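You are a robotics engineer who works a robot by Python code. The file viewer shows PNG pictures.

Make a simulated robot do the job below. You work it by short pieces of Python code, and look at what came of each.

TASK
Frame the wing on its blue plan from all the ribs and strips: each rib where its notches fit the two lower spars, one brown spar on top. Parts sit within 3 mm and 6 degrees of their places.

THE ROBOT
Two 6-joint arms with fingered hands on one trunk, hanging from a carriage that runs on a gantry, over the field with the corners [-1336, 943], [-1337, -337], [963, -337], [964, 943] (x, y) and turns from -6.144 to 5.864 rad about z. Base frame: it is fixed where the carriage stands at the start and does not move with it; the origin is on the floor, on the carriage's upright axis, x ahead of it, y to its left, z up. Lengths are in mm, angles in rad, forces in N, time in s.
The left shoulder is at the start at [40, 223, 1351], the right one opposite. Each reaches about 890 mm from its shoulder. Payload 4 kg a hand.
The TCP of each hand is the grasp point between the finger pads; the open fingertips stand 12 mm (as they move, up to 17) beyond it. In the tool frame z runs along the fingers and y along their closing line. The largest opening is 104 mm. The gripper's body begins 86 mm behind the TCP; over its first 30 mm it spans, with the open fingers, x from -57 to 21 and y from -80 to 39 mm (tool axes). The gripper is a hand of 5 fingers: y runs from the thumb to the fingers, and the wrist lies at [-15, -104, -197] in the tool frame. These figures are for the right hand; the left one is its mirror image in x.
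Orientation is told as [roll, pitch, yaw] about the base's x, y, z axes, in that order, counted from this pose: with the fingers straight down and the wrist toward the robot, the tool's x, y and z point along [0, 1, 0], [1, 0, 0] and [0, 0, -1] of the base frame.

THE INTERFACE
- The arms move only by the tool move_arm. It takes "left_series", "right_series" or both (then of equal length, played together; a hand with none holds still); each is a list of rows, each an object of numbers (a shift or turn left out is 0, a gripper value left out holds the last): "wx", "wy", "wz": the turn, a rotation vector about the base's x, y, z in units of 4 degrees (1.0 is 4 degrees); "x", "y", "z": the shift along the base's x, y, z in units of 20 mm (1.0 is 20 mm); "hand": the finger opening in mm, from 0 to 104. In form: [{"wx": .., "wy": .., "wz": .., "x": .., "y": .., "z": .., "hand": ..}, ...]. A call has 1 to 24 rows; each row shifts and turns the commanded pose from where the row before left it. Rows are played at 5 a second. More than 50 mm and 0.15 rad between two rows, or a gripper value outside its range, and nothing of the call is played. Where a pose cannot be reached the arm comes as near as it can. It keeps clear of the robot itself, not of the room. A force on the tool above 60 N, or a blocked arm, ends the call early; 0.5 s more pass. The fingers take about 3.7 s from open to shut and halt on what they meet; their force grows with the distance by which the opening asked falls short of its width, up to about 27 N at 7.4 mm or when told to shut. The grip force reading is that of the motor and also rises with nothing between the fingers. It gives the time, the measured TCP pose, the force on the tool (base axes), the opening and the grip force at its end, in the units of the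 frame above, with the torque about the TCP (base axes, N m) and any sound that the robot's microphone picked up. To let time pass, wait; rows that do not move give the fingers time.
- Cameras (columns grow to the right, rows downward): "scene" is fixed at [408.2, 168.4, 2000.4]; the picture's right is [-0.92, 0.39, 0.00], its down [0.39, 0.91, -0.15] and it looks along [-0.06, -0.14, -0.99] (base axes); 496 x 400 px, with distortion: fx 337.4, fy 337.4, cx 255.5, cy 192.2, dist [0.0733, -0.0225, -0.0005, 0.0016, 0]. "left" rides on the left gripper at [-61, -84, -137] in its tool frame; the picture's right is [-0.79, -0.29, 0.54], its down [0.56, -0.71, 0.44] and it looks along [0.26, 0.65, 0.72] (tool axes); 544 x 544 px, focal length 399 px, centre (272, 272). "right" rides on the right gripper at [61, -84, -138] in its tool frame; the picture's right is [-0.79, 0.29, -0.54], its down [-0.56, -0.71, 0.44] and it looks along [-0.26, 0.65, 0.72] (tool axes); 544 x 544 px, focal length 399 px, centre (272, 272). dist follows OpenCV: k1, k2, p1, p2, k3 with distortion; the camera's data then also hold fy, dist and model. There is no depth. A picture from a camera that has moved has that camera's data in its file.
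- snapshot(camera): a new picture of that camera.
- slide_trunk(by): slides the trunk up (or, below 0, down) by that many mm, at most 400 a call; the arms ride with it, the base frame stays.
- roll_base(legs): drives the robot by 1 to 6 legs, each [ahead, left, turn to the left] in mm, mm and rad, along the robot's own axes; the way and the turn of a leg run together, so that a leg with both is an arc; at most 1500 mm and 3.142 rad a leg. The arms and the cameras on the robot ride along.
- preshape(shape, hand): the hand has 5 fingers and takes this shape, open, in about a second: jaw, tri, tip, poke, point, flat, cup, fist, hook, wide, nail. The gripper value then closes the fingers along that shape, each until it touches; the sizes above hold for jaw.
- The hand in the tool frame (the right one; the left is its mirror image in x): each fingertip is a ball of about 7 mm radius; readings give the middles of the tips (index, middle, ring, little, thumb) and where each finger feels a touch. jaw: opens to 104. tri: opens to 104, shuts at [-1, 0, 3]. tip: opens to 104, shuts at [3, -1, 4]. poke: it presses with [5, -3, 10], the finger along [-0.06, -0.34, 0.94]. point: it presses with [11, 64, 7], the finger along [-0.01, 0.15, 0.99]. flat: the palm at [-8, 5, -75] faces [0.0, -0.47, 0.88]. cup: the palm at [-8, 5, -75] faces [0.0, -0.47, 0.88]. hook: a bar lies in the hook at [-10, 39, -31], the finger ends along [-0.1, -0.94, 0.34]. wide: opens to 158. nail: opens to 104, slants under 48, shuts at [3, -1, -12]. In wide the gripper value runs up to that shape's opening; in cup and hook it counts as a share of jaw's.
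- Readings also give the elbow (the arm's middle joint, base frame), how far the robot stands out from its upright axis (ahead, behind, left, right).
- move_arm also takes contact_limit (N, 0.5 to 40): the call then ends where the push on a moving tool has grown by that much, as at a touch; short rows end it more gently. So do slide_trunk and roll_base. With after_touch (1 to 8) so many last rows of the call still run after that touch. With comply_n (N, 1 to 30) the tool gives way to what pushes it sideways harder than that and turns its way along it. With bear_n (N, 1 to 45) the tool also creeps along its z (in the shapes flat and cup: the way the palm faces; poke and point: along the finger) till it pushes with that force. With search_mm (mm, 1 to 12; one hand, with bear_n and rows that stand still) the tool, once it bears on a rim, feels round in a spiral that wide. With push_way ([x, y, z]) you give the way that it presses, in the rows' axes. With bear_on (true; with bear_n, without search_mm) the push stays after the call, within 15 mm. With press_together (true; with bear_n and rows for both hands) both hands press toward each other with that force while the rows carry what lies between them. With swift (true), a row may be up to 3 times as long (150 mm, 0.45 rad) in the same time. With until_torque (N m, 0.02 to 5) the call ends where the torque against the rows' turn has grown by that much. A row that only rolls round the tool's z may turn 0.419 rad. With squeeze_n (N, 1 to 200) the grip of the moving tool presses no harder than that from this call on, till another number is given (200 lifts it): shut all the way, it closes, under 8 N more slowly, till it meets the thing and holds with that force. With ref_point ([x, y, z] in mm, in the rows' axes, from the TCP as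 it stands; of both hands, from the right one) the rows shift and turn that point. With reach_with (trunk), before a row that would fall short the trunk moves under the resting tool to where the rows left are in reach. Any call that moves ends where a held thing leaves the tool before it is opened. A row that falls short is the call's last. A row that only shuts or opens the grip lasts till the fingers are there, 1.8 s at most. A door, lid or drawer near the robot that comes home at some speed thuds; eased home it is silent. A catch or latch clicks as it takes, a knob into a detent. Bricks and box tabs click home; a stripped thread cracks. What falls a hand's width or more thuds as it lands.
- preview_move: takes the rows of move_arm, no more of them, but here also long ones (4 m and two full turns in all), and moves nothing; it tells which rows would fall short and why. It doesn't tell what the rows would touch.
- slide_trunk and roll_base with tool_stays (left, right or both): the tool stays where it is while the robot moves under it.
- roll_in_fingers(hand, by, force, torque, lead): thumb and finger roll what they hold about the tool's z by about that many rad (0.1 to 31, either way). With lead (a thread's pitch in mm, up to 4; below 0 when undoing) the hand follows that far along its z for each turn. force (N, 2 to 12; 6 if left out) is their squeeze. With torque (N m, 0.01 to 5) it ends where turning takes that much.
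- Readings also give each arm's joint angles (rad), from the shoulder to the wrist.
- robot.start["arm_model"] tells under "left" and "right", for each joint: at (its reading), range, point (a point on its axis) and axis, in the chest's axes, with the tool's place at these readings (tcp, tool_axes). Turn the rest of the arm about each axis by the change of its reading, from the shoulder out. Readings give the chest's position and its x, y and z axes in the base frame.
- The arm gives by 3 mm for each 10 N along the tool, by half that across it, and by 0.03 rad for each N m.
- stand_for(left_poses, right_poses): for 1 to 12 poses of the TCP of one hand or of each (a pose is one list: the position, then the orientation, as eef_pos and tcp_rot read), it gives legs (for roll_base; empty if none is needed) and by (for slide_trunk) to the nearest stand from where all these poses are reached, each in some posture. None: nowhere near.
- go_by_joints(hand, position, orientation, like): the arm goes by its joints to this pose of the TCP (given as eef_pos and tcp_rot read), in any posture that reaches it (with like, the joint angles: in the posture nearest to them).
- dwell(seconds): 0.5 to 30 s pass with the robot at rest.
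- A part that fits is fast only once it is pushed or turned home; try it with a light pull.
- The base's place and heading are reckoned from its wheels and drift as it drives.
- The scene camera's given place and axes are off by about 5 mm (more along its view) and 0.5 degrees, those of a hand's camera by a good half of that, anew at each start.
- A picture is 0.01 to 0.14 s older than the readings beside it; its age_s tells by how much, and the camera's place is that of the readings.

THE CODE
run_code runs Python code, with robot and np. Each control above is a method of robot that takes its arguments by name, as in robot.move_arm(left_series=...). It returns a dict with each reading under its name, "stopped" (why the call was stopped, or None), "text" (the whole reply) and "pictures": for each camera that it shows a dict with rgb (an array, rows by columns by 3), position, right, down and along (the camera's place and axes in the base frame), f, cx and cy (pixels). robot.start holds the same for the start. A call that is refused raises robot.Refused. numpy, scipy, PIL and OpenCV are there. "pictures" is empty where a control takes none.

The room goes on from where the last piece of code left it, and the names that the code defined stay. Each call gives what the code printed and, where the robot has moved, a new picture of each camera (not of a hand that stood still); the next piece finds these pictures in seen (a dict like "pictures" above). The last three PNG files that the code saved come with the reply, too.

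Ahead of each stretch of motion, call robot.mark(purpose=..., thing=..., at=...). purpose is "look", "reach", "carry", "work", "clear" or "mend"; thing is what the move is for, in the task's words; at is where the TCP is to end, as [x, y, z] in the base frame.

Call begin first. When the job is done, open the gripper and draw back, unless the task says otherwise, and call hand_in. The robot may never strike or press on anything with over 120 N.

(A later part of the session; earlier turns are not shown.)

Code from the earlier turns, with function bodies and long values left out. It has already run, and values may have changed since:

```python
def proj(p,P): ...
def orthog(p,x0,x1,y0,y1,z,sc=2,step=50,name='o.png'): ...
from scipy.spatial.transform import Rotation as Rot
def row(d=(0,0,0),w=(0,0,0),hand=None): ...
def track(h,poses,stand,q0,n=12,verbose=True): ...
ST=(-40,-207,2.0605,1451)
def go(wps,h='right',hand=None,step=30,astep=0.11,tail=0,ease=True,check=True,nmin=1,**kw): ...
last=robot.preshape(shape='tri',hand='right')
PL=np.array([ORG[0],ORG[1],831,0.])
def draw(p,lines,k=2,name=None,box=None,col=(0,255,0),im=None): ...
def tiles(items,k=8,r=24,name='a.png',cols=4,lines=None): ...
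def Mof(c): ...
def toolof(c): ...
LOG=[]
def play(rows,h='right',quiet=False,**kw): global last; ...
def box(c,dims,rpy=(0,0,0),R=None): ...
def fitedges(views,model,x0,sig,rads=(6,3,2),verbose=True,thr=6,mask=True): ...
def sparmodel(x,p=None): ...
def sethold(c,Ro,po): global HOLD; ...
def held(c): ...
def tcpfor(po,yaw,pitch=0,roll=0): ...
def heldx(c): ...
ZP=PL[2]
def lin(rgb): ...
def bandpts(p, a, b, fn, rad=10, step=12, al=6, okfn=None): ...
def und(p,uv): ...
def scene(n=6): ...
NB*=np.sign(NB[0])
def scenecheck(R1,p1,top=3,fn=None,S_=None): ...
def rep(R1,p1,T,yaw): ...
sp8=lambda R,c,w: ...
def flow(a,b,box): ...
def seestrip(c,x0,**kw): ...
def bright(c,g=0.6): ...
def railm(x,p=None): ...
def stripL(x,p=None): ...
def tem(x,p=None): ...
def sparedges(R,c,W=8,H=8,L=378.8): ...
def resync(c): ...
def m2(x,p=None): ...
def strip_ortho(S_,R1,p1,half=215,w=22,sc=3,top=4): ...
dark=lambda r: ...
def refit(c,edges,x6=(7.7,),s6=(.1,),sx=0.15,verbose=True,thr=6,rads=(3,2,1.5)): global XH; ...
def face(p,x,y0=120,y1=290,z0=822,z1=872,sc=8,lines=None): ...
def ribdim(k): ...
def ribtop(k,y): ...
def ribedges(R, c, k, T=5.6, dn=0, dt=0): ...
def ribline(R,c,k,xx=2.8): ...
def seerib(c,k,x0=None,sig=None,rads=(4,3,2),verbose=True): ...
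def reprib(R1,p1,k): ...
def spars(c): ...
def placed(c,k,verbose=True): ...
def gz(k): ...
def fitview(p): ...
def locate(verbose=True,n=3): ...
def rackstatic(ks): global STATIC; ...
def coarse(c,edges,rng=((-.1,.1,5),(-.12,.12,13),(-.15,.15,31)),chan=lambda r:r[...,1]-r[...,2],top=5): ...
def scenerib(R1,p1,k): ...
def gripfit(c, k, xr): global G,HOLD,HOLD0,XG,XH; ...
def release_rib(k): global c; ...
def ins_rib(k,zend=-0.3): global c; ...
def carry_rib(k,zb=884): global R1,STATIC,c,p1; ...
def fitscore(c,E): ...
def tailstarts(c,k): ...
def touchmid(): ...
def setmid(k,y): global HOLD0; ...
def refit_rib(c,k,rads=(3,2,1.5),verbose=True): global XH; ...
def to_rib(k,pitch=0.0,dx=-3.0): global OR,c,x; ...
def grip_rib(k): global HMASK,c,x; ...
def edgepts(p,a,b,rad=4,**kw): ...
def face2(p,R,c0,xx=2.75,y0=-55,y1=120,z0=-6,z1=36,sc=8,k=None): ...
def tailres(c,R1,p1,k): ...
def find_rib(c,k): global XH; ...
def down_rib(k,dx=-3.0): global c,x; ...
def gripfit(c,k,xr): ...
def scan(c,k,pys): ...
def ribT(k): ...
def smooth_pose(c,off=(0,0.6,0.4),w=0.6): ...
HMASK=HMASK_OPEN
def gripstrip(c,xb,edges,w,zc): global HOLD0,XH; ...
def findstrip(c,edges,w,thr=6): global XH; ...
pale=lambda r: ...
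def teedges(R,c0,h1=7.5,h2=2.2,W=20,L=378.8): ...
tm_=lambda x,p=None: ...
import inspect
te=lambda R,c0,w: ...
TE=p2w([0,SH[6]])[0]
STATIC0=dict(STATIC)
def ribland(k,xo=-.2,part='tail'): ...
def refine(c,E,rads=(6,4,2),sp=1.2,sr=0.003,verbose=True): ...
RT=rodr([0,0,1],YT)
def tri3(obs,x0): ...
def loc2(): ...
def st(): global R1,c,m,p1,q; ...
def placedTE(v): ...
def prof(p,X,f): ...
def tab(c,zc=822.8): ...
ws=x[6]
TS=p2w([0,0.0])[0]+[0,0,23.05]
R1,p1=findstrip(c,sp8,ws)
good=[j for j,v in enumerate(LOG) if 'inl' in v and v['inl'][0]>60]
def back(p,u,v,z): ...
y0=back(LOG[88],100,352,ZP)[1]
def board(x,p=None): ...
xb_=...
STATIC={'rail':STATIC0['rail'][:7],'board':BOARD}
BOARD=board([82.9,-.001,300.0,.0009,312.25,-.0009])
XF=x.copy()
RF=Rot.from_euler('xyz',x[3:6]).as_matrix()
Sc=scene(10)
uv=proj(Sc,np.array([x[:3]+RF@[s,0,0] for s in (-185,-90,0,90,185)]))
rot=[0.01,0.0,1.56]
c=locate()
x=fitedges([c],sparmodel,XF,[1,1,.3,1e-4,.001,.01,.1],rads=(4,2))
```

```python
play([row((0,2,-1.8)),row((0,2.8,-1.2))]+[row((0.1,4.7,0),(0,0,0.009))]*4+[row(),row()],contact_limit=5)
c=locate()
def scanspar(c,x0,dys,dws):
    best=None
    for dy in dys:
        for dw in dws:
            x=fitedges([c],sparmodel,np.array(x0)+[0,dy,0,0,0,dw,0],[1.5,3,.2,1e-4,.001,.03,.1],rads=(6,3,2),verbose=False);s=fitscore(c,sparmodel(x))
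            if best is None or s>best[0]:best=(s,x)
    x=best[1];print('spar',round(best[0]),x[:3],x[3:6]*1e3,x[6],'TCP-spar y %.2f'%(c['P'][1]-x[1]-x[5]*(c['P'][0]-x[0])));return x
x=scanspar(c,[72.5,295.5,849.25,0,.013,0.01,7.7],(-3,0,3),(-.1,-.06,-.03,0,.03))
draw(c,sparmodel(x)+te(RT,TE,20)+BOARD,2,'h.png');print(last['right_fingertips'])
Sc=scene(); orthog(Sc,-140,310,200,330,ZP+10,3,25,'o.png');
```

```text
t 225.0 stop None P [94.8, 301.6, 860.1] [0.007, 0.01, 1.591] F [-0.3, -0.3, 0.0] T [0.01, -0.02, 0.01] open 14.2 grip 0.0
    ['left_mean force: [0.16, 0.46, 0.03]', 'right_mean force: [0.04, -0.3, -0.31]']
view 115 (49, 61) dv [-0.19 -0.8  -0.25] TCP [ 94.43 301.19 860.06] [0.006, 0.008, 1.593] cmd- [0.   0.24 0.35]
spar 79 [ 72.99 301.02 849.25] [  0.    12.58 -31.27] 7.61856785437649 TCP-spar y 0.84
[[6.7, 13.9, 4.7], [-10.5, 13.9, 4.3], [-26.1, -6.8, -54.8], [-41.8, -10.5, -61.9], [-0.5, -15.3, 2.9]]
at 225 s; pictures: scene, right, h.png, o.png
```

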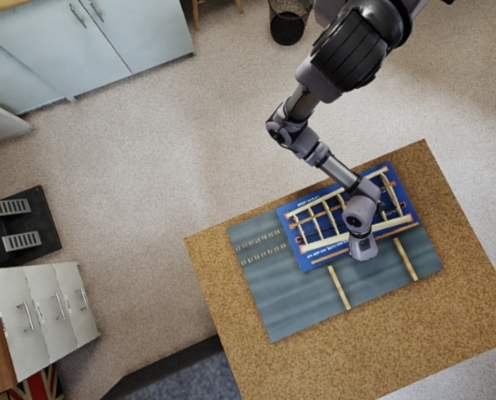

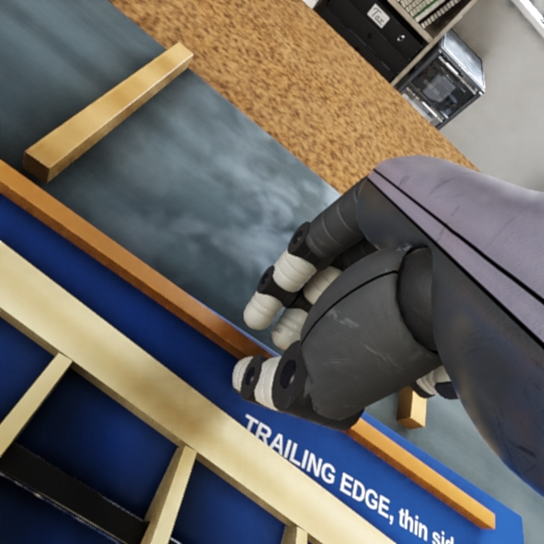

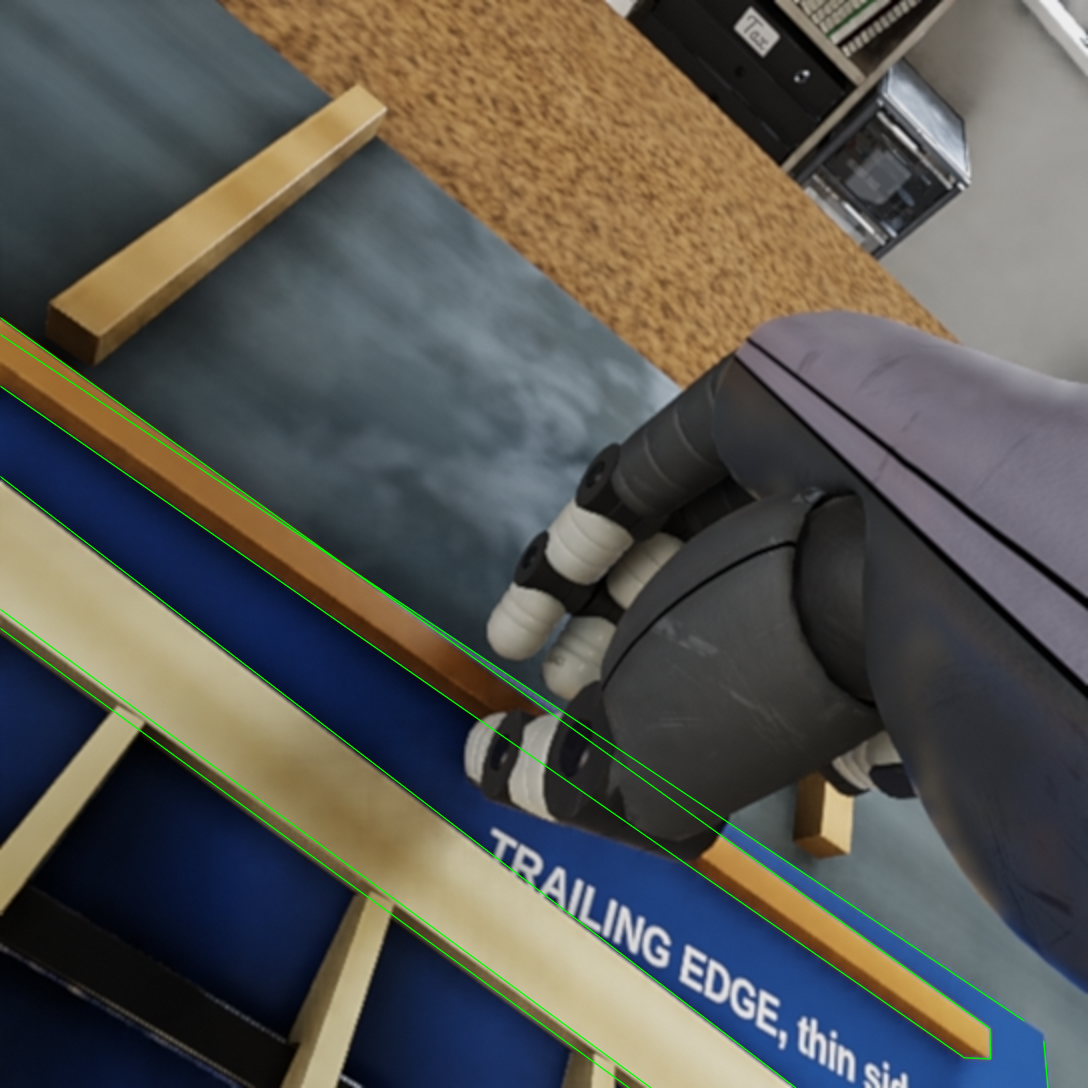

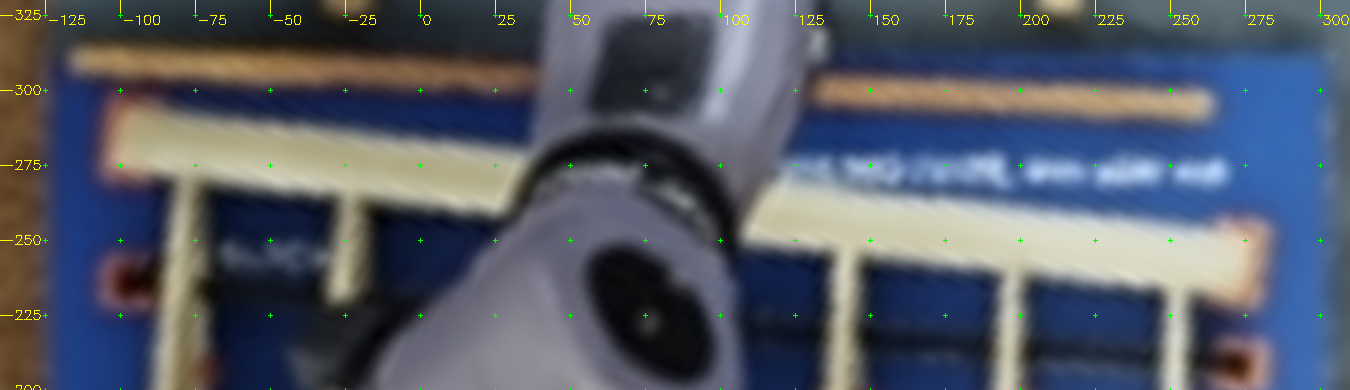

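```python
x=scanspar(c,[73.3,302.5,ZP+4,0,0,-0.04,7.7],(0,),(0,))
ys=x[1]+x[5]*(95.3-x[0]); d=np.array([95.3,ys+0.6,855.6])-c['P']; print(d)
robot.mark(purpose='mend',thing='top brown spar',at=[95.3,349.0,849.0])
play([row(d*.6,(0.003,0.003,-0.018)),row(d*.4,(0.003,0.003,-0.012))],quiet=True)
play([row(),row(),row(hand=0)],bear_n=4,squeeze_n=5)
t=last.get('right_touch'); print(last['right_fingertips'])
assert t and all(t[i] is not None and t[i][2]<8.5 for i in (0,1,4)),t
play([row((0,0,4)),row((0,10,2)),row((0,16,0)),row((0,14,-1)),row((0,6,-3.5)),row((0,0,-2.5)),row()])
c=locate(); resync(c)
x=scanspar(c,[73.3,c['P'][1],845,0,0,-0.05,7.7],(0,),(-.04,-.02,0,.02,.04))
draw(c,sparmodel(x)+BOARD,2,'h.png');print(last['right_fingertips'])
```

```text
spar 82 [ 73.05 302.47 846.83] [ -0.    -0.07 -38.83] 7.7164709903636375 TCP-spar y -0.44
[ 0.87  1.01 -4.46]
t 227.8 stop None P [94.5, 302.2, 854.9] [0.017, 0.005, 1.566] F [0.2, 0.1, 3.4] T [0.01, -0.03, 0.02] open 2.9 grip 5.3
    ['left_mean force: [-0.03, -0.1, -0.27]', 'right_mean force: [-0.03, -0.37, 4.24]', 'right_touch: [[6.6, 3.2, 4.2], [-9.7, 2.7, 3.3], -, -, [0.2, -7.2, 5.6]]']
[[6.0, 8.7, 3.7], [-10.3, 7.6, 4.1], [-26.1, -7.2, -59.8], [-41.8, -9.4, -65.5], [0.1, -10.9, 2.4]]
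t 229.4 stop None P [96.2, 348.2, 853.1] [0.015, 0.0, 1.566] F [-0.4, -0.6, -0.3] T [-0.02, -0.01, -0.03] open 2.3 grip 4.9
    ['right_touch: [[5.9, 2.8, 5.1], [-9.8, 2.2, 5.4], -, -, [-1.1, -5.3, 4.8]]']
view 116 (54, 56) dv [ 0.52  0.27 -1.2 ] TCP [ 95.72 347.63 854.73] [0.011, -0.002, 1.564] cmd- [-0.42  0.81  0.22]
spar 80 [ 75.05 348.37 845.04] [  0.    -0.32 -47.55] 7.671351675721655 TCP-spar y 0.25
[[6.0, 8.7, 3.7], [-10.3, 7.6, 4.1], [-26.2, -7.0, -64.1], [-43.4, -6.7, -69.2], [0.1, -10.9, 2.4]]
at 229 s; pictures: scene, right, h.png
```

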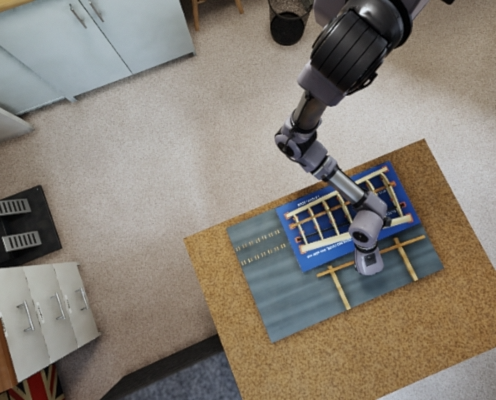

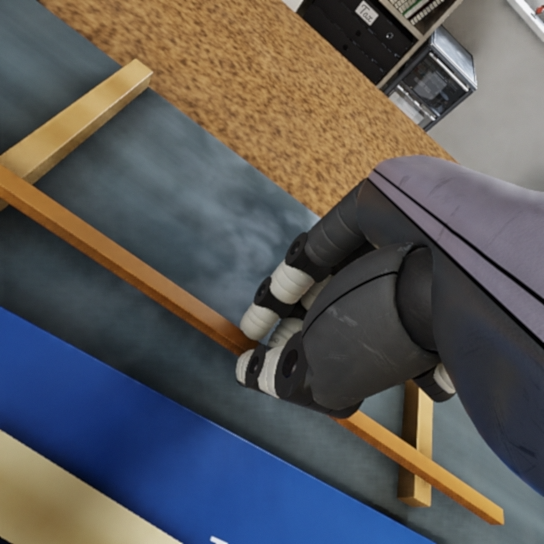

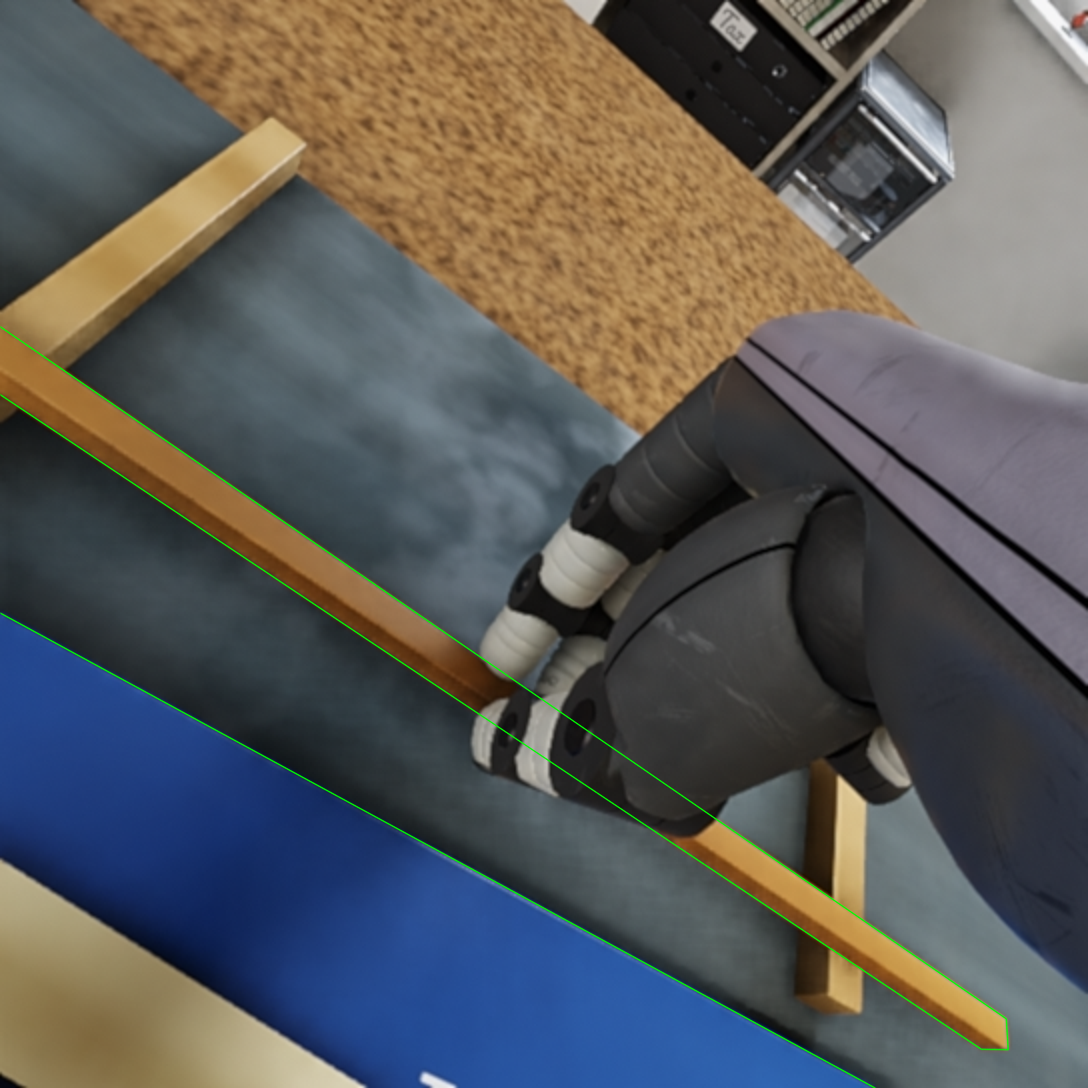

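```python
play([row((0,0,-0.7),hand=12.5),row(hand=12.5),row((0.3,-0.8,-2.6)),row((0.3,-0.4,-2.0)),row(),row()],quiet=True)
c=locate(); xb=scanspar(c,[74.5,348.3,844.85,0,0,-0.047,7.7],(0,),(-.02,0,.02)); print(last['right_opening'],last.get('right_touch'))
assert abs(c['P'][2]-849.2)<1.3 and abs(c['P'][1]-xb[1]-xb[5]*(c['P'][0]-xb[0]))<2.5
play([row(hand=0)],squeeze_n=10)
c=locate(); ws=gripstrip(c,xb,sp8,7.7,844.85)
R1,p1=held(c); draw(c,sp8(R1,p1,ws),2,'h.png')
```

```text
view 117 (56, 58) dv [ 0.59  0.31 -1.56] TCP [ 95.48 346.48 847.8 ] [0.013, -0.001, 1.565] cmd- [ 0.85 -0.05  1.63]
spar 80 [ 73.32 348.46 844.8 ] [  0.     0.06 -47.04] 7.6026218829437315 TCP-spar y -0.94
11.5 None
Traceback (most recent call last):
  File "code142", line 3, in <module>
    assert abs(c['P'][2]-849.2)<1.3 and abs(c['P'][1]-xb[1]-xb[5]*(c['P'][0]-xb[0]))<2.5
           ^^^^^^^^^^^^^^^^^^^^^^^^^^^^^^^^^^^^^^^^^^^^^^^^^^^^^^^^^^^^^^^^^^^^^^^^^^^^^
AssertionError
at 232 s; pictures: scene, right
```

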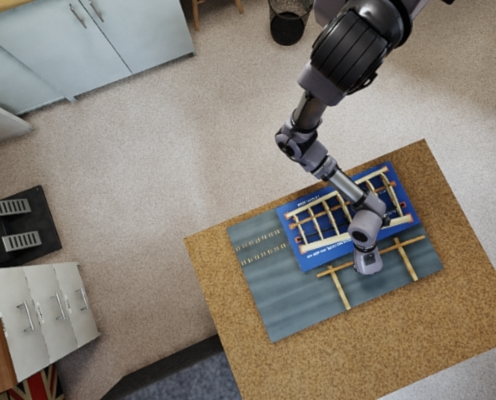

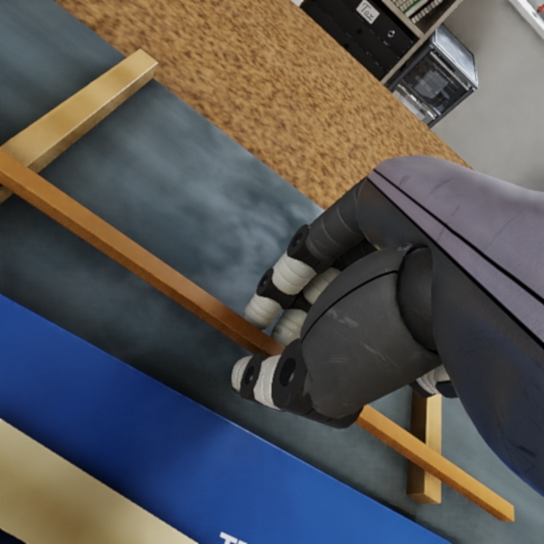

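```python
play([row(hand=0)],squeeze_n=10)
c=locate(); ws=gripstrip(c,xb-[.3,0,0,0,0,0,0],sp8,7.7,844.7)
t=last.get('right_touch'); assert t and all(t[i] is not None for i in (0,1,4)) and 1.5<HOLD[1][2]<5.5
tg=tcpfor(TS,PL[3],0.0227);print(tg)
robot.mark(purpose='carry',thing='top brown spar',at=[float(v) for v in tg[:3]])
play([row((0,0,5)),row((0,0,10)),row((1,-5,12)),row((1,-8,6)),row(),row()])
c=locate(); R1,p1=findstrip(c,sp8,ws); rep(R1,p1,TS,PL[3]); draw(c,sp8(R1,p1,ws),2,'h.png'); print(HOLD[1],last['right_fingertips'])
Sc=scenecheck(R1,p1,1.5,dark)
```

```text
t 232.9 stop None P [95.2, 347.2, 846.1] [0.012, -0.002, 1.566] F [0.1, -0.2, 0.4] T [0.01, -0.02, -0.02] open 3.1 grip 10.1
    ['left_mean force: [0.05, 0.28, 0.03]', 'right_mean force: [0.05, -0.1, 0.16]', 'right_touch: [[5.7, 3.8, 3.6], [-10.3, 3.3, 3.0], -, -, [-0.6, -4.9, 2.9]]']
view 118 (56, 58) dv [ 0.59  0.32 -1.45] TCP [ 95.58 346.48 847.61] [0.013, -0.001, 1.565] cmd- [ 0.74 -0.04  1.82]
  grip 80 [ 73.51 347.26   0.33] [ -3.96 -38.62] 7.67302358456765
  seat [22.04  0.64  2.87]
[108.81 159.65 867.87   0.04  -0.     1.6 ]
t 234.3 stop None P [98.9, 332.5, 880.6] [0.012, -0.002, 1.566] F [-1.6, 0.8, -0.2] T [0.02, 0.05, -0.01] open 2.7 grip 9.9
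    ['left_mean force: [-0.17, -0.01, 0.22]', 'right_mean force: [-0.22, -0.41, 0.27]', 'right_touch: [[6.0, 3.3, 3.9], [-9.8, 3.2, 3.9], -, -, [0.0, -5.2, 2.7]]']
view 119 (69, 69) dv [-0.22 -0.18 -1.46] TCP [ 98.68 332.43 881.25] [0.012, -0.003, 1.564] cmd- [-0.36  1.    1.18]
   [100, 100, 100, 100, 100, 100, 100, 100, 100]
  edges [(39, 0.01, 0.09), (39, -0.01, 0.13), (3, 0.07, 0.03), (3, -0.11, 0.05)]
  in-hand shift [-0.01 -0.09  0.04] [ -0.01 -15.27   3.69] [7.66]
  off [-10.21 173.61  12.37] rpy [  2.41 -20.54 -41.85]
[22.04  0.64  3.26] [[6.5, 7.9, 3.8], [-9.6, 7.5, 4.2], [-26.7, -5.3, -65.1], [-43.1, -7.4, -69.4], [-0.8, -10.1, 2.9]]
  scene: dyaw 1.3 mrad, dy 0.27 16 sd 0.15
at 234 s; pictures: scene, right, h.png
```

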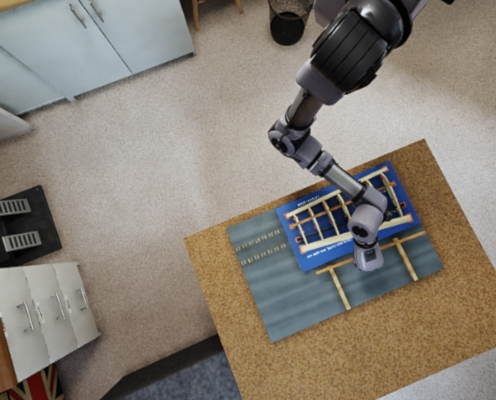

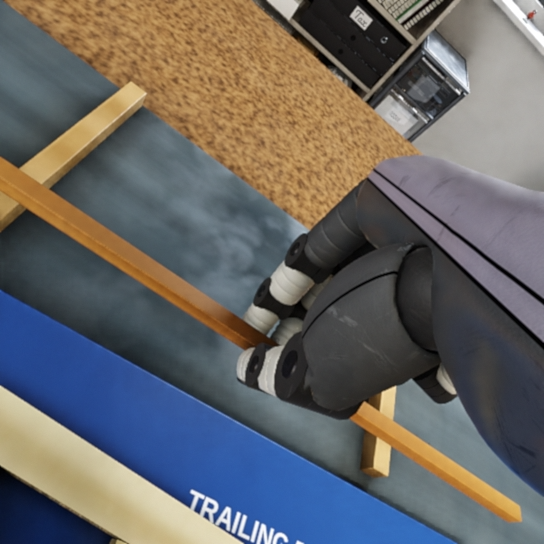

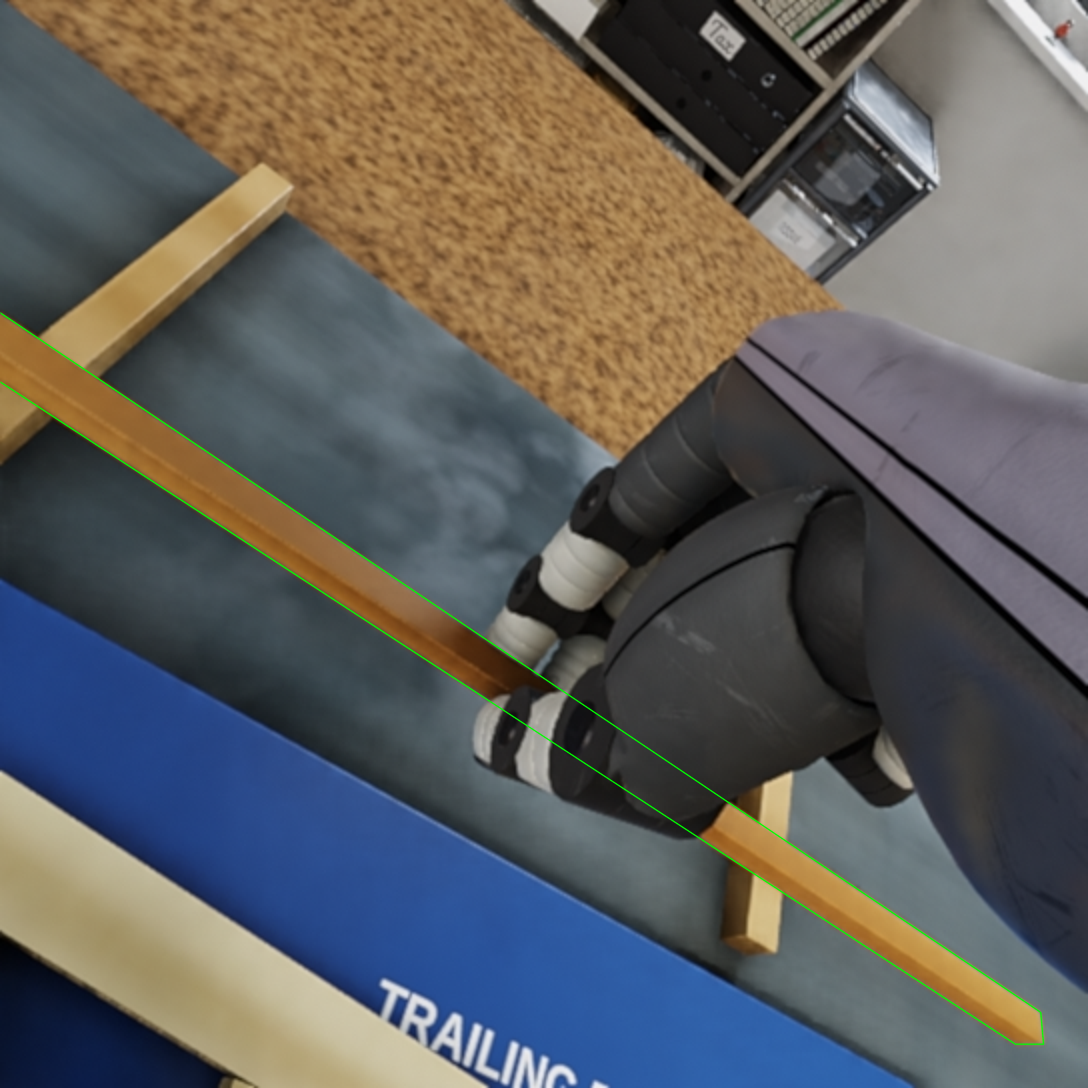

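```python
it=[];L=[]
for k in range(-3,4):
    H=ribdim(k)[2]
    for xx in (-3.05,2.45): L.append(np.array([(xx,-9,H-.3),(xx,-4.5,H),(xx,-4.5,H-8),(xx,4.5,H-8),(xx,4.5,H),(xx,9,H-.4)])+ribT(k))
for j,k in ((113,-1),(113,0),(113,1),(113,2),(113,3),(91,-2),(91,-1),(91,3)):
    it.append((LOG[j],*proj(LOG[j],(ribT(k)+[0,0,ribdim(k)[2]-4])[None])[0]))
tiles(it,k=9,r=22,name='a.png',cols=4); tiles(it,k=9,r=22,name='b.png',cols=4,lines=L)
# side views of the ribs from when they were placed
it=[]
for j in range(31,84):
    v=LOG[j]
    for k in range(-3,4):
        X=ribT(k)+[0,0,ribdim(k)[2]-4];d=X-v['position']
        if d@v['along']<50: continue
        uv=proj(v,X[None])[0]
        if j>=79 and 22<uv[0]<522 and 22<uv[1]<522 and not HMASK[int(uv[1]),int(uv[0])]: it.append((j,k,v,uv))
print([(a[0],a[1]) for a in it]); tiles([(a[2],*a[3]) for a in it[-8:]],k=9,r=22,name='c.png',cols=4)
```

```text
[(79, -3), (79, -2), (79, -1), (80, -3), (80, -2), (80, -1), (81, -3), (81, -1), (82, -3), (82, -2), (82, -1)]
at 234 s; pictures: a.png, b.png, c.png
```

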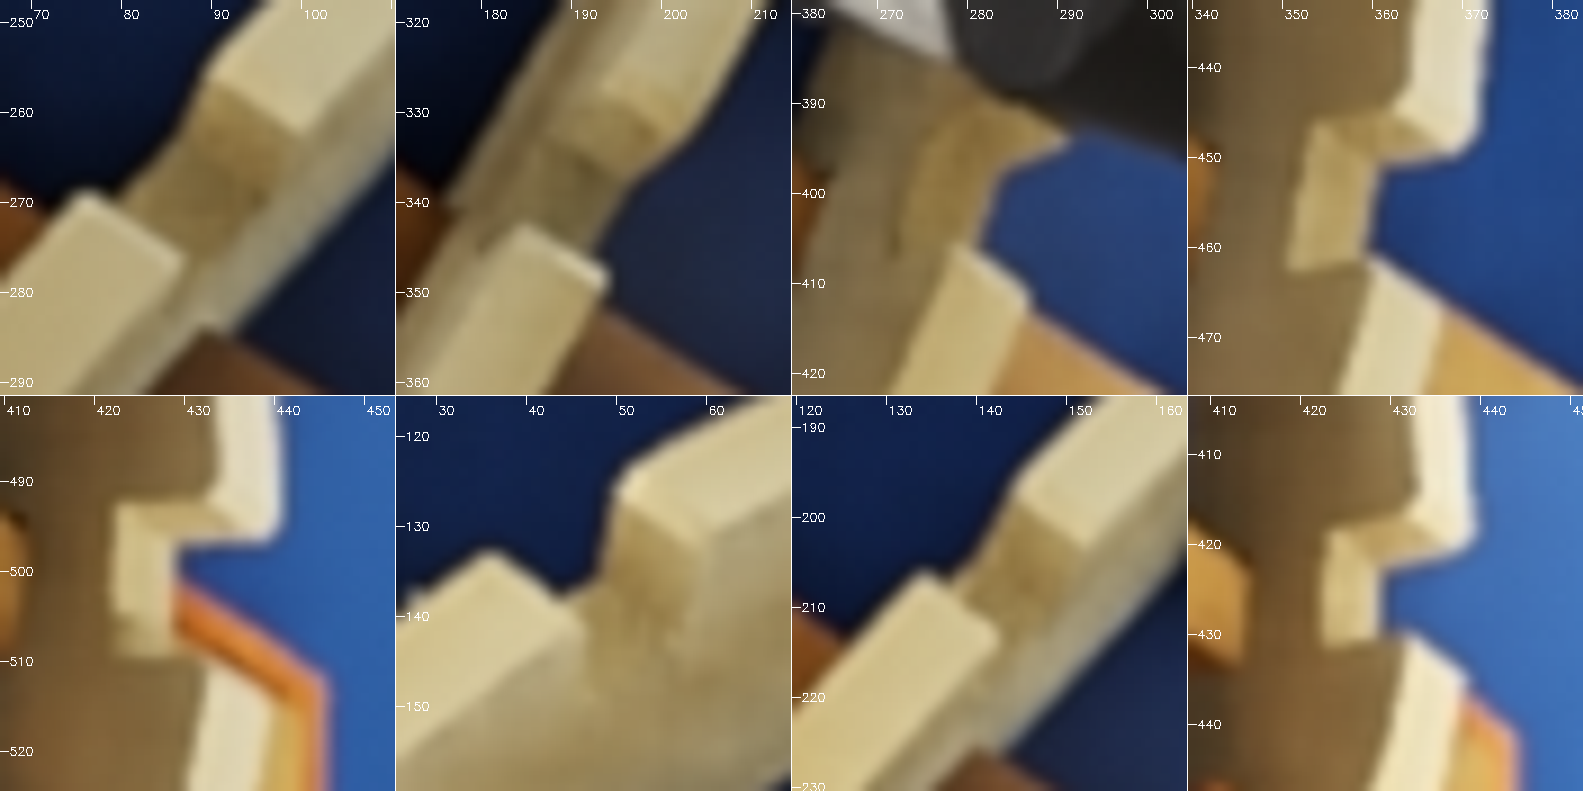

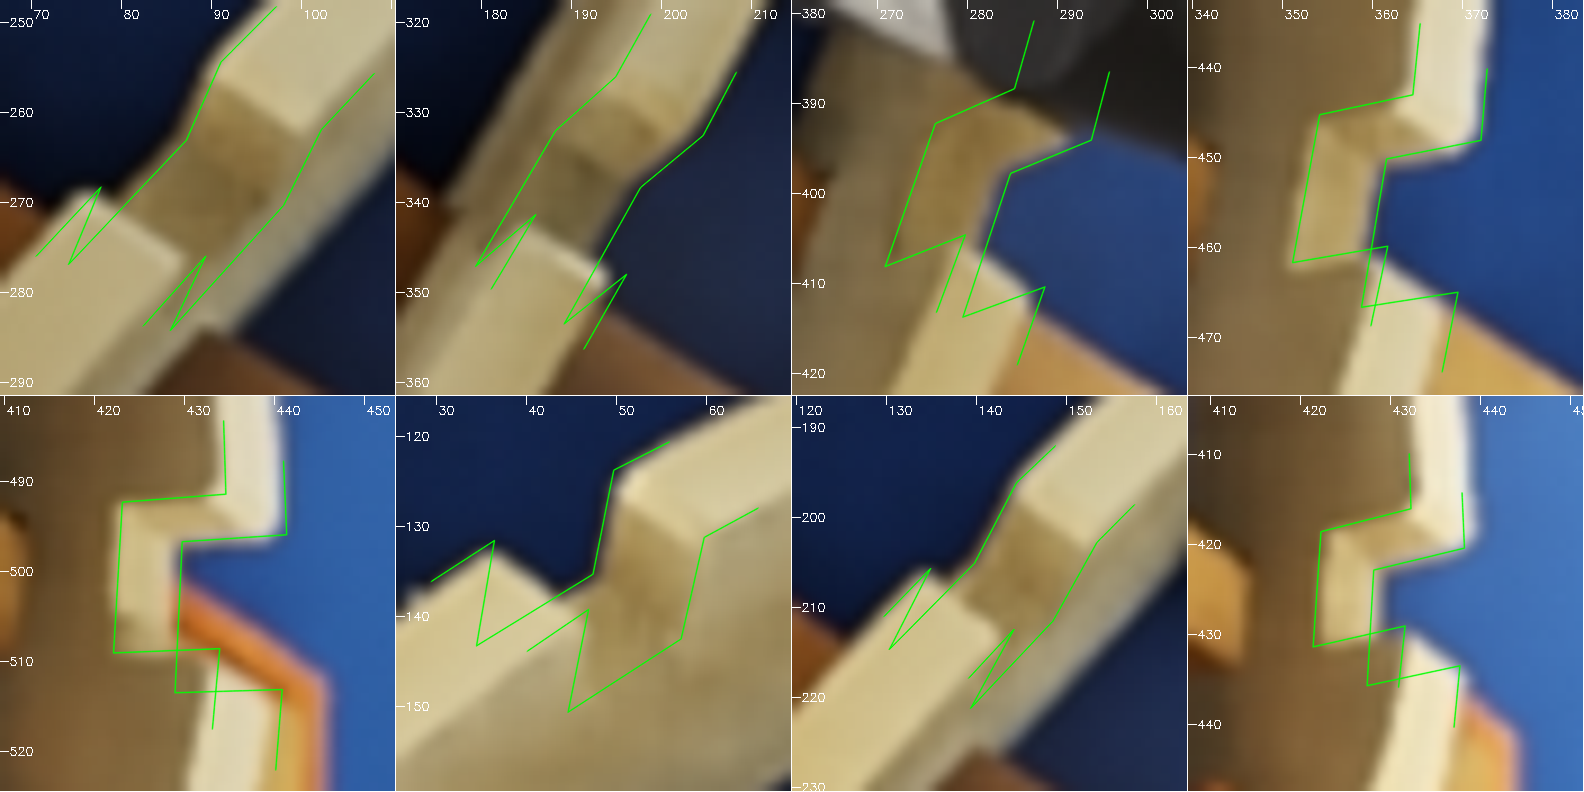

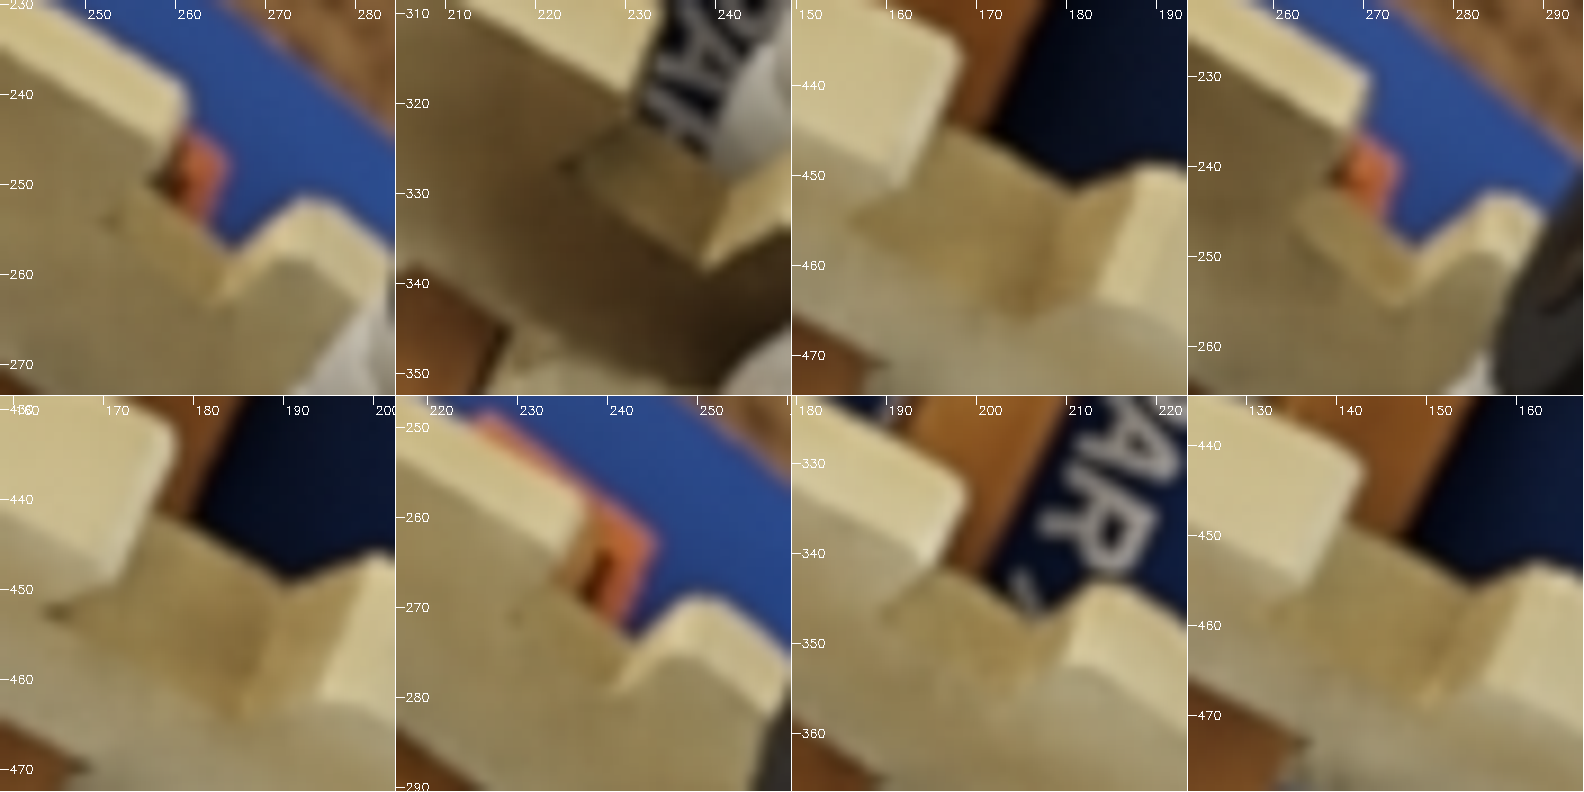

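```python
smooth_pose(c,off=(0.2,0.3,0.7),w=0.7)
w1=tcpfor(TS+[-2,24,23],PL[3]-0.001,0.0227); w2=tcpfor(TS+[0,0.3,13.5],PL[3]-0.001,0.0227); print(w2)
go([w1,w2],step=22,tail=2)
def st2():
    global c,R1,p1,Sc
    c=locate(); R1,p1=findstrip(c,sp8,ws); rep(R1,p1,TS,PL[3]); print(HOLD[1])
    im=draw(c,sp8(R1,p1,ws)+BOARD,2); draw(c,L,2,'h.png',col=(255,0,0),im=im)
    Sc=scenecheck(R1,p1,1.5,dark); spars(c)
st2()
```

```text
[108.86 160.02 881.42   0.06  -0.     1.61]
t 236.6 stop None P [108.3, 160.9, 881.4] [0.058, 0.003, 1.605] F [0.9, 0.2, 0.2] T [-0.04, -0.01, 0.0] open 2.7 grip 9.9
    ['left_mean force: [-0.25, 0.22, -0.69]', 'right_mean force: [0.02, -0.1, -0.27]', 'right_touch: [[6.3, 2.8, 4.4], [-9.5, 2.7, 4.1], -, -, [0.3, -4.9, 2.6]]']
view 120 (85, 87) dv [ 0.57 -0.03 -0.34] TCP [108.87 160.2  880.38] [0.058, -0.001, 1.605] cmd- [0.02 0.33 1.89]
   [89, 89, 89, 89, 89, 89, 89, 89, 89]
  edges [(39, -0.06, 0.21), (39, 0.06, 0.25), (3, 0.03, 0.05), (3, -0.02, 0.08)]
  in-hand shift [-0.01 -0.12  0.01] [  0.09 -14.97   3.77] [7.78]
  off [ 0.01  0.47 12.56] rpy [-0.98 26.17 -1.34]
[22.04  0.61  3.23]
  scene: dyaw 3.0 mrad, dy -0.40 17 sd 0.11
  spars dy [-0.47 -0.47]
at 237 s; pictures: scene, right, h.png
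```

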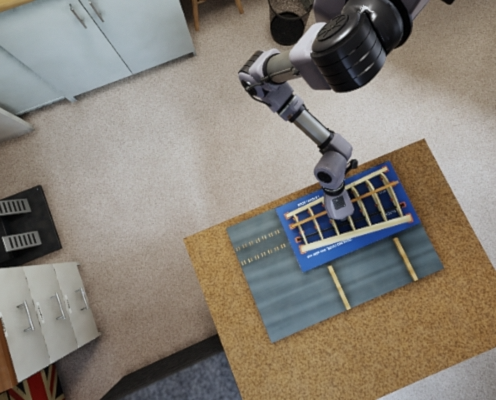

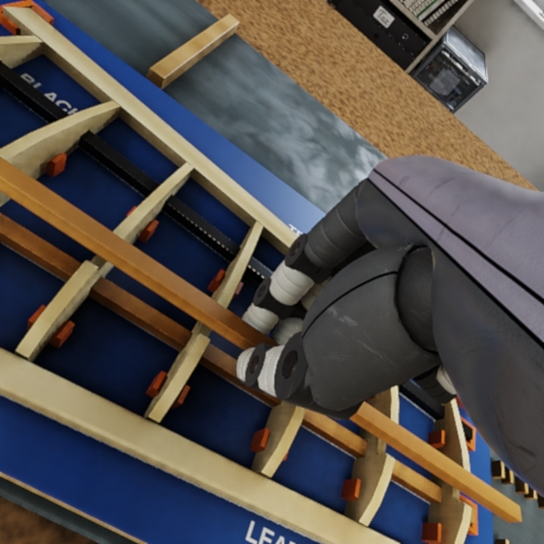

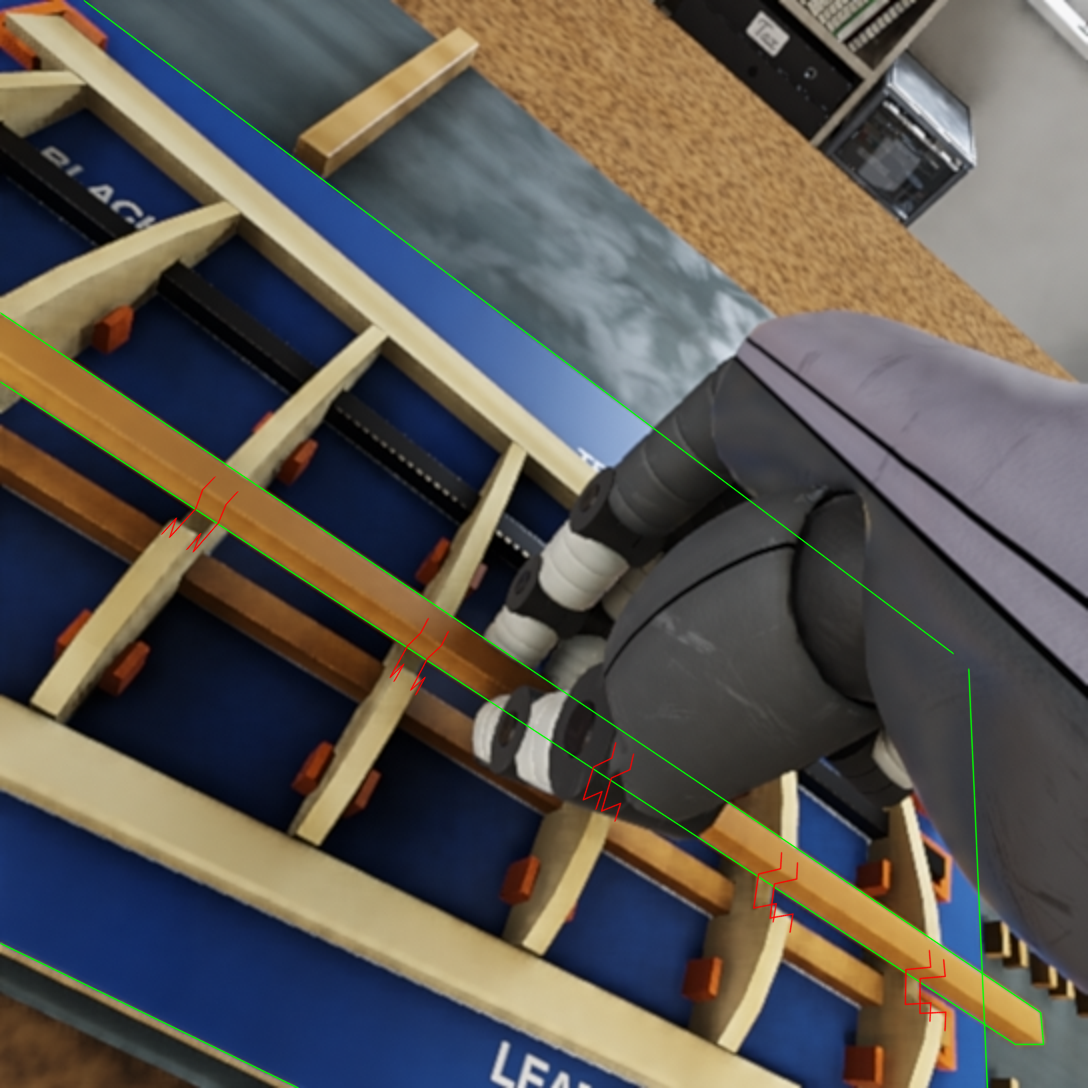

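```python
play([row((0,-0.6,-3.5),(0,-0.002,0)),row((0,-0.1,-3)),row((0,0,-2.5)),row((0,0,-2)),row((0,0,-1.5)),row((0,0,-1.2)),row((0,0,-1)),row(),row()],contact_limit=3.5)
st2()
```

```text
t 238.8 stop stopped in row 8 (right hand): the force on the tool changed by as much as was asked; the commanded pose now lies on the row's line, as far along as the tool got P [108.1, 160.5, 868.1] [0.058, 0.003, 1.607] F [-0.1, 0.4, 1.2] T [0.05, 0.02, -0.03] open 3.2 grip 9.6
    ['right_touch: [[5.5, 2.6, 4.4], [-9.7, 3.0, 3.3], -, -, [-1.1, -5.2, 2.9]]', "stopped in row 8 (right hand): the force on the tool changed by as much as was asked; the commanded pose now lies on the row's line, as far along as the tool got"]
view 121 (82, 83) dv [-0.16  0.97 -0.43] TCP [108.96 160.26 867.74] [0.058, -0.002, 1.606] cmd- [-0.07 -0.43 -0.17]
   [89, 89, 89, 89, 89, 89, 24, 89, 89]
  edges [(37, -0.03, 0.13), (35, 0.09, 0.28), (3, 0.01, 0.02), (3, -0.01, 0.02)]
  in-hand shift [-0.   -0.11  0.06] [  0.02 -21.97   7.98] [7.71]
  off [ 0.08  0.59 -0.28] rpy [-0.33 19.45 -4.27]
[22.04  0.71  3.43]
  scene: dyaw 3.8 mrad, dy -0.48 17 sd 0.13
  spars dy [ 0.27 -0.48]
at 239 s; pictures: scene, right, h.png
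```

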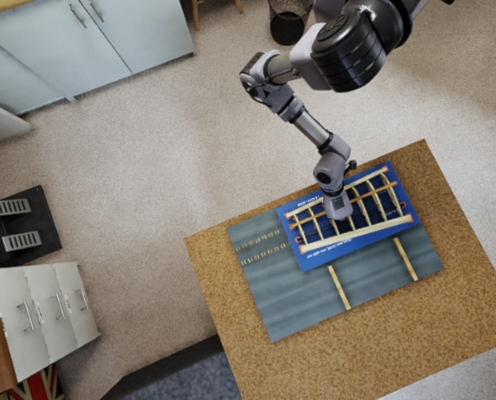

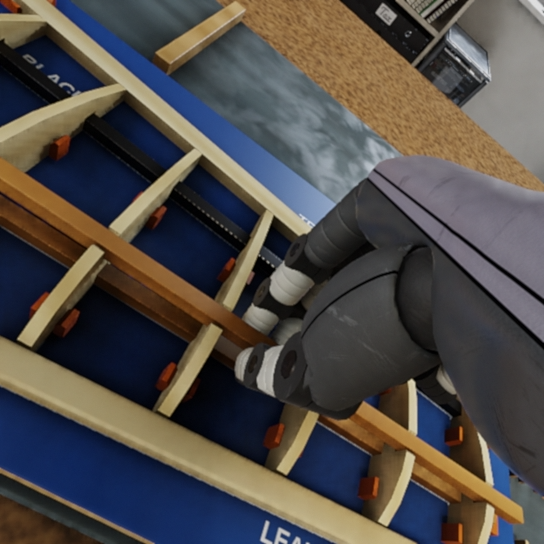

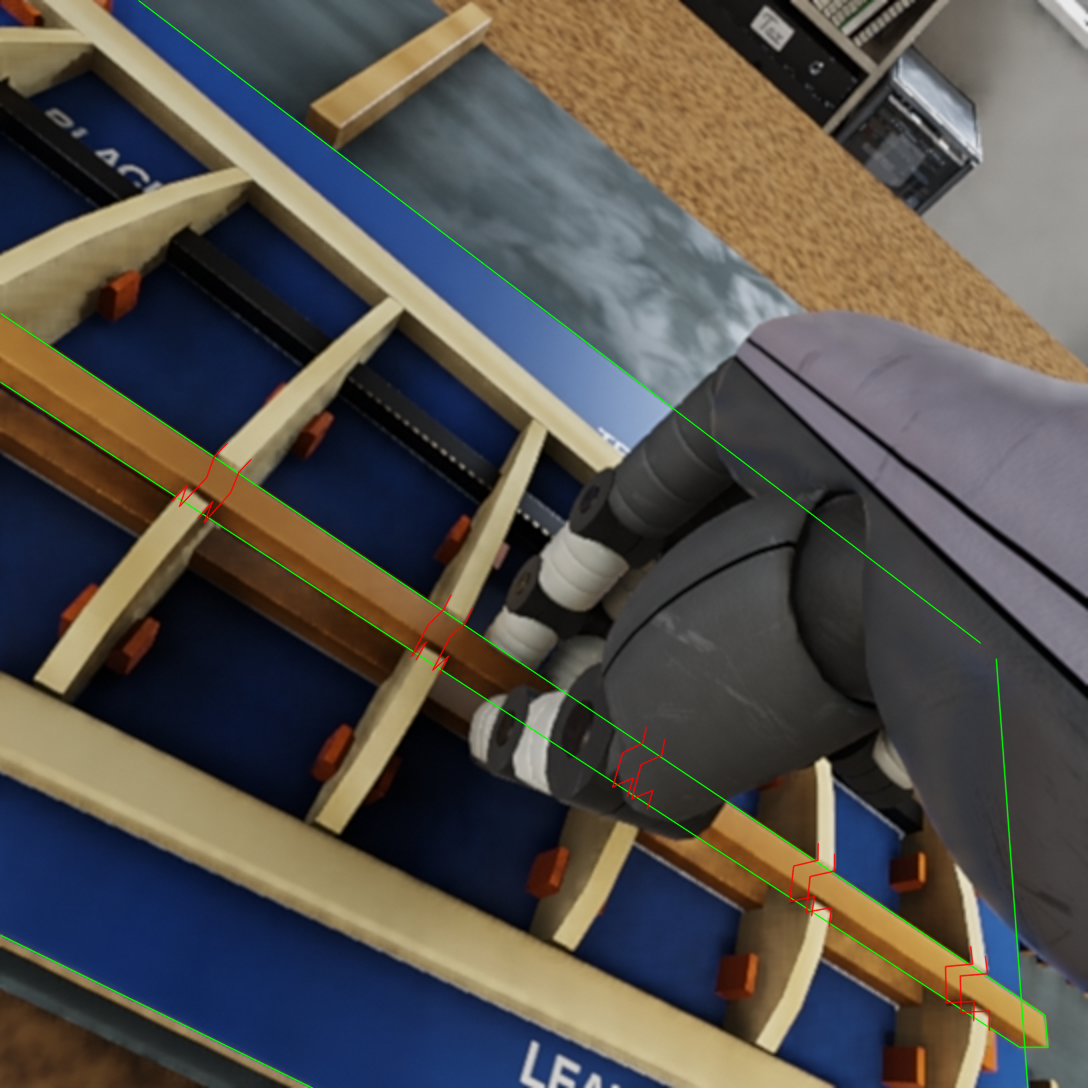

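```python
print(track('right',[[108,160,868,0.058,0,1.606],[108,158,930,0.03,0,1.606],[100,130,1000,0,0,1.65],[140,40,1060,0,0,1.8],[200,0,1080,0,0,1.9]],ST,last['right_joint angles']))
robot.mark(purpose='clear',thing='top brown spar',at=[108.0,155.0,960.0])
play([row(hand=16)])
print(last.get('right_touch'))
c=locate()
def topspar(vs):
    x=fitedges(vs,sparmodel,np.r_[TS,0,0.0227,PL[3],7.7],[1.5,1,.7,1e-3,.002,.003,.1],rads=(3,2,1.5));print('top spar',x[:3]-TS,x[3:6]*1e3);return x
x=topspar([c]); draw(c,sparmodel(x),2,'h.png');
```

```text
[108.   160.   868.     0.06   0.     1.61] [-0.65 -0.    0.    1.94 -0.35 -0.7   0.67] err 0.000 marg 0.40 sv 0.35
[108.   158.   930.     0.03   0.     1.61] [-0.69 -0.04  0.    2.17 -0.33 -0.89  0.56] err 0.000 marg 0.34 sv 0.36
[ 100.    130.   1000.      0.      0.      1.65] [-0.74 -0.23  0.    2.44 -0.33 -1.05  0.27] err 0.001 marg 0.08 sv 0.32
[ 140.    40.  1060.     0.     0.     1.8] [-1.15 -0.33  0.    2.51 -0.08 -0.89 -0.06] err 0.548 marg 0.00 sv 0.29
[ 200.     0.  1080.     0.     0.     1.9] [-1.15  1.66  0.    2.51 -1.96 -2.01  2.27] err 2.613 marg 0.00 sv 0.03
[ 0.35  0.34  0.08 -0.55 -2.61]
t 240.3 stop None P [108.0, 160.4, 867.6] [0.058, 0.005, 1.605] F [-0.1, 0.2, -0.3] T [0.06, 0.01, -0.01] open 16.7 grip 0.1
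    ['left_mean force: [-0.02, 0.03, -0.15]', 'right_mean force: [-0.05, 0.03, 0.73]']
None
view 122 (83, 83) dv [-0.24  0.81 -0.41] TCP [108.77 160.22 867.3 ] [0.059, -0.001, 1.606] cmd- [ 0.12 -0.39  0.27]
  edges [(39, -0.03, 0.18), (36, 0.04, 0.41), (3, 0.09, 0.06), (3, -0.1, 0.03)]
top spar [0.4  0.11 0.03] [ 0.01 23.04 -3.79]
at 240 s; pictures: scene, right, h.png
```

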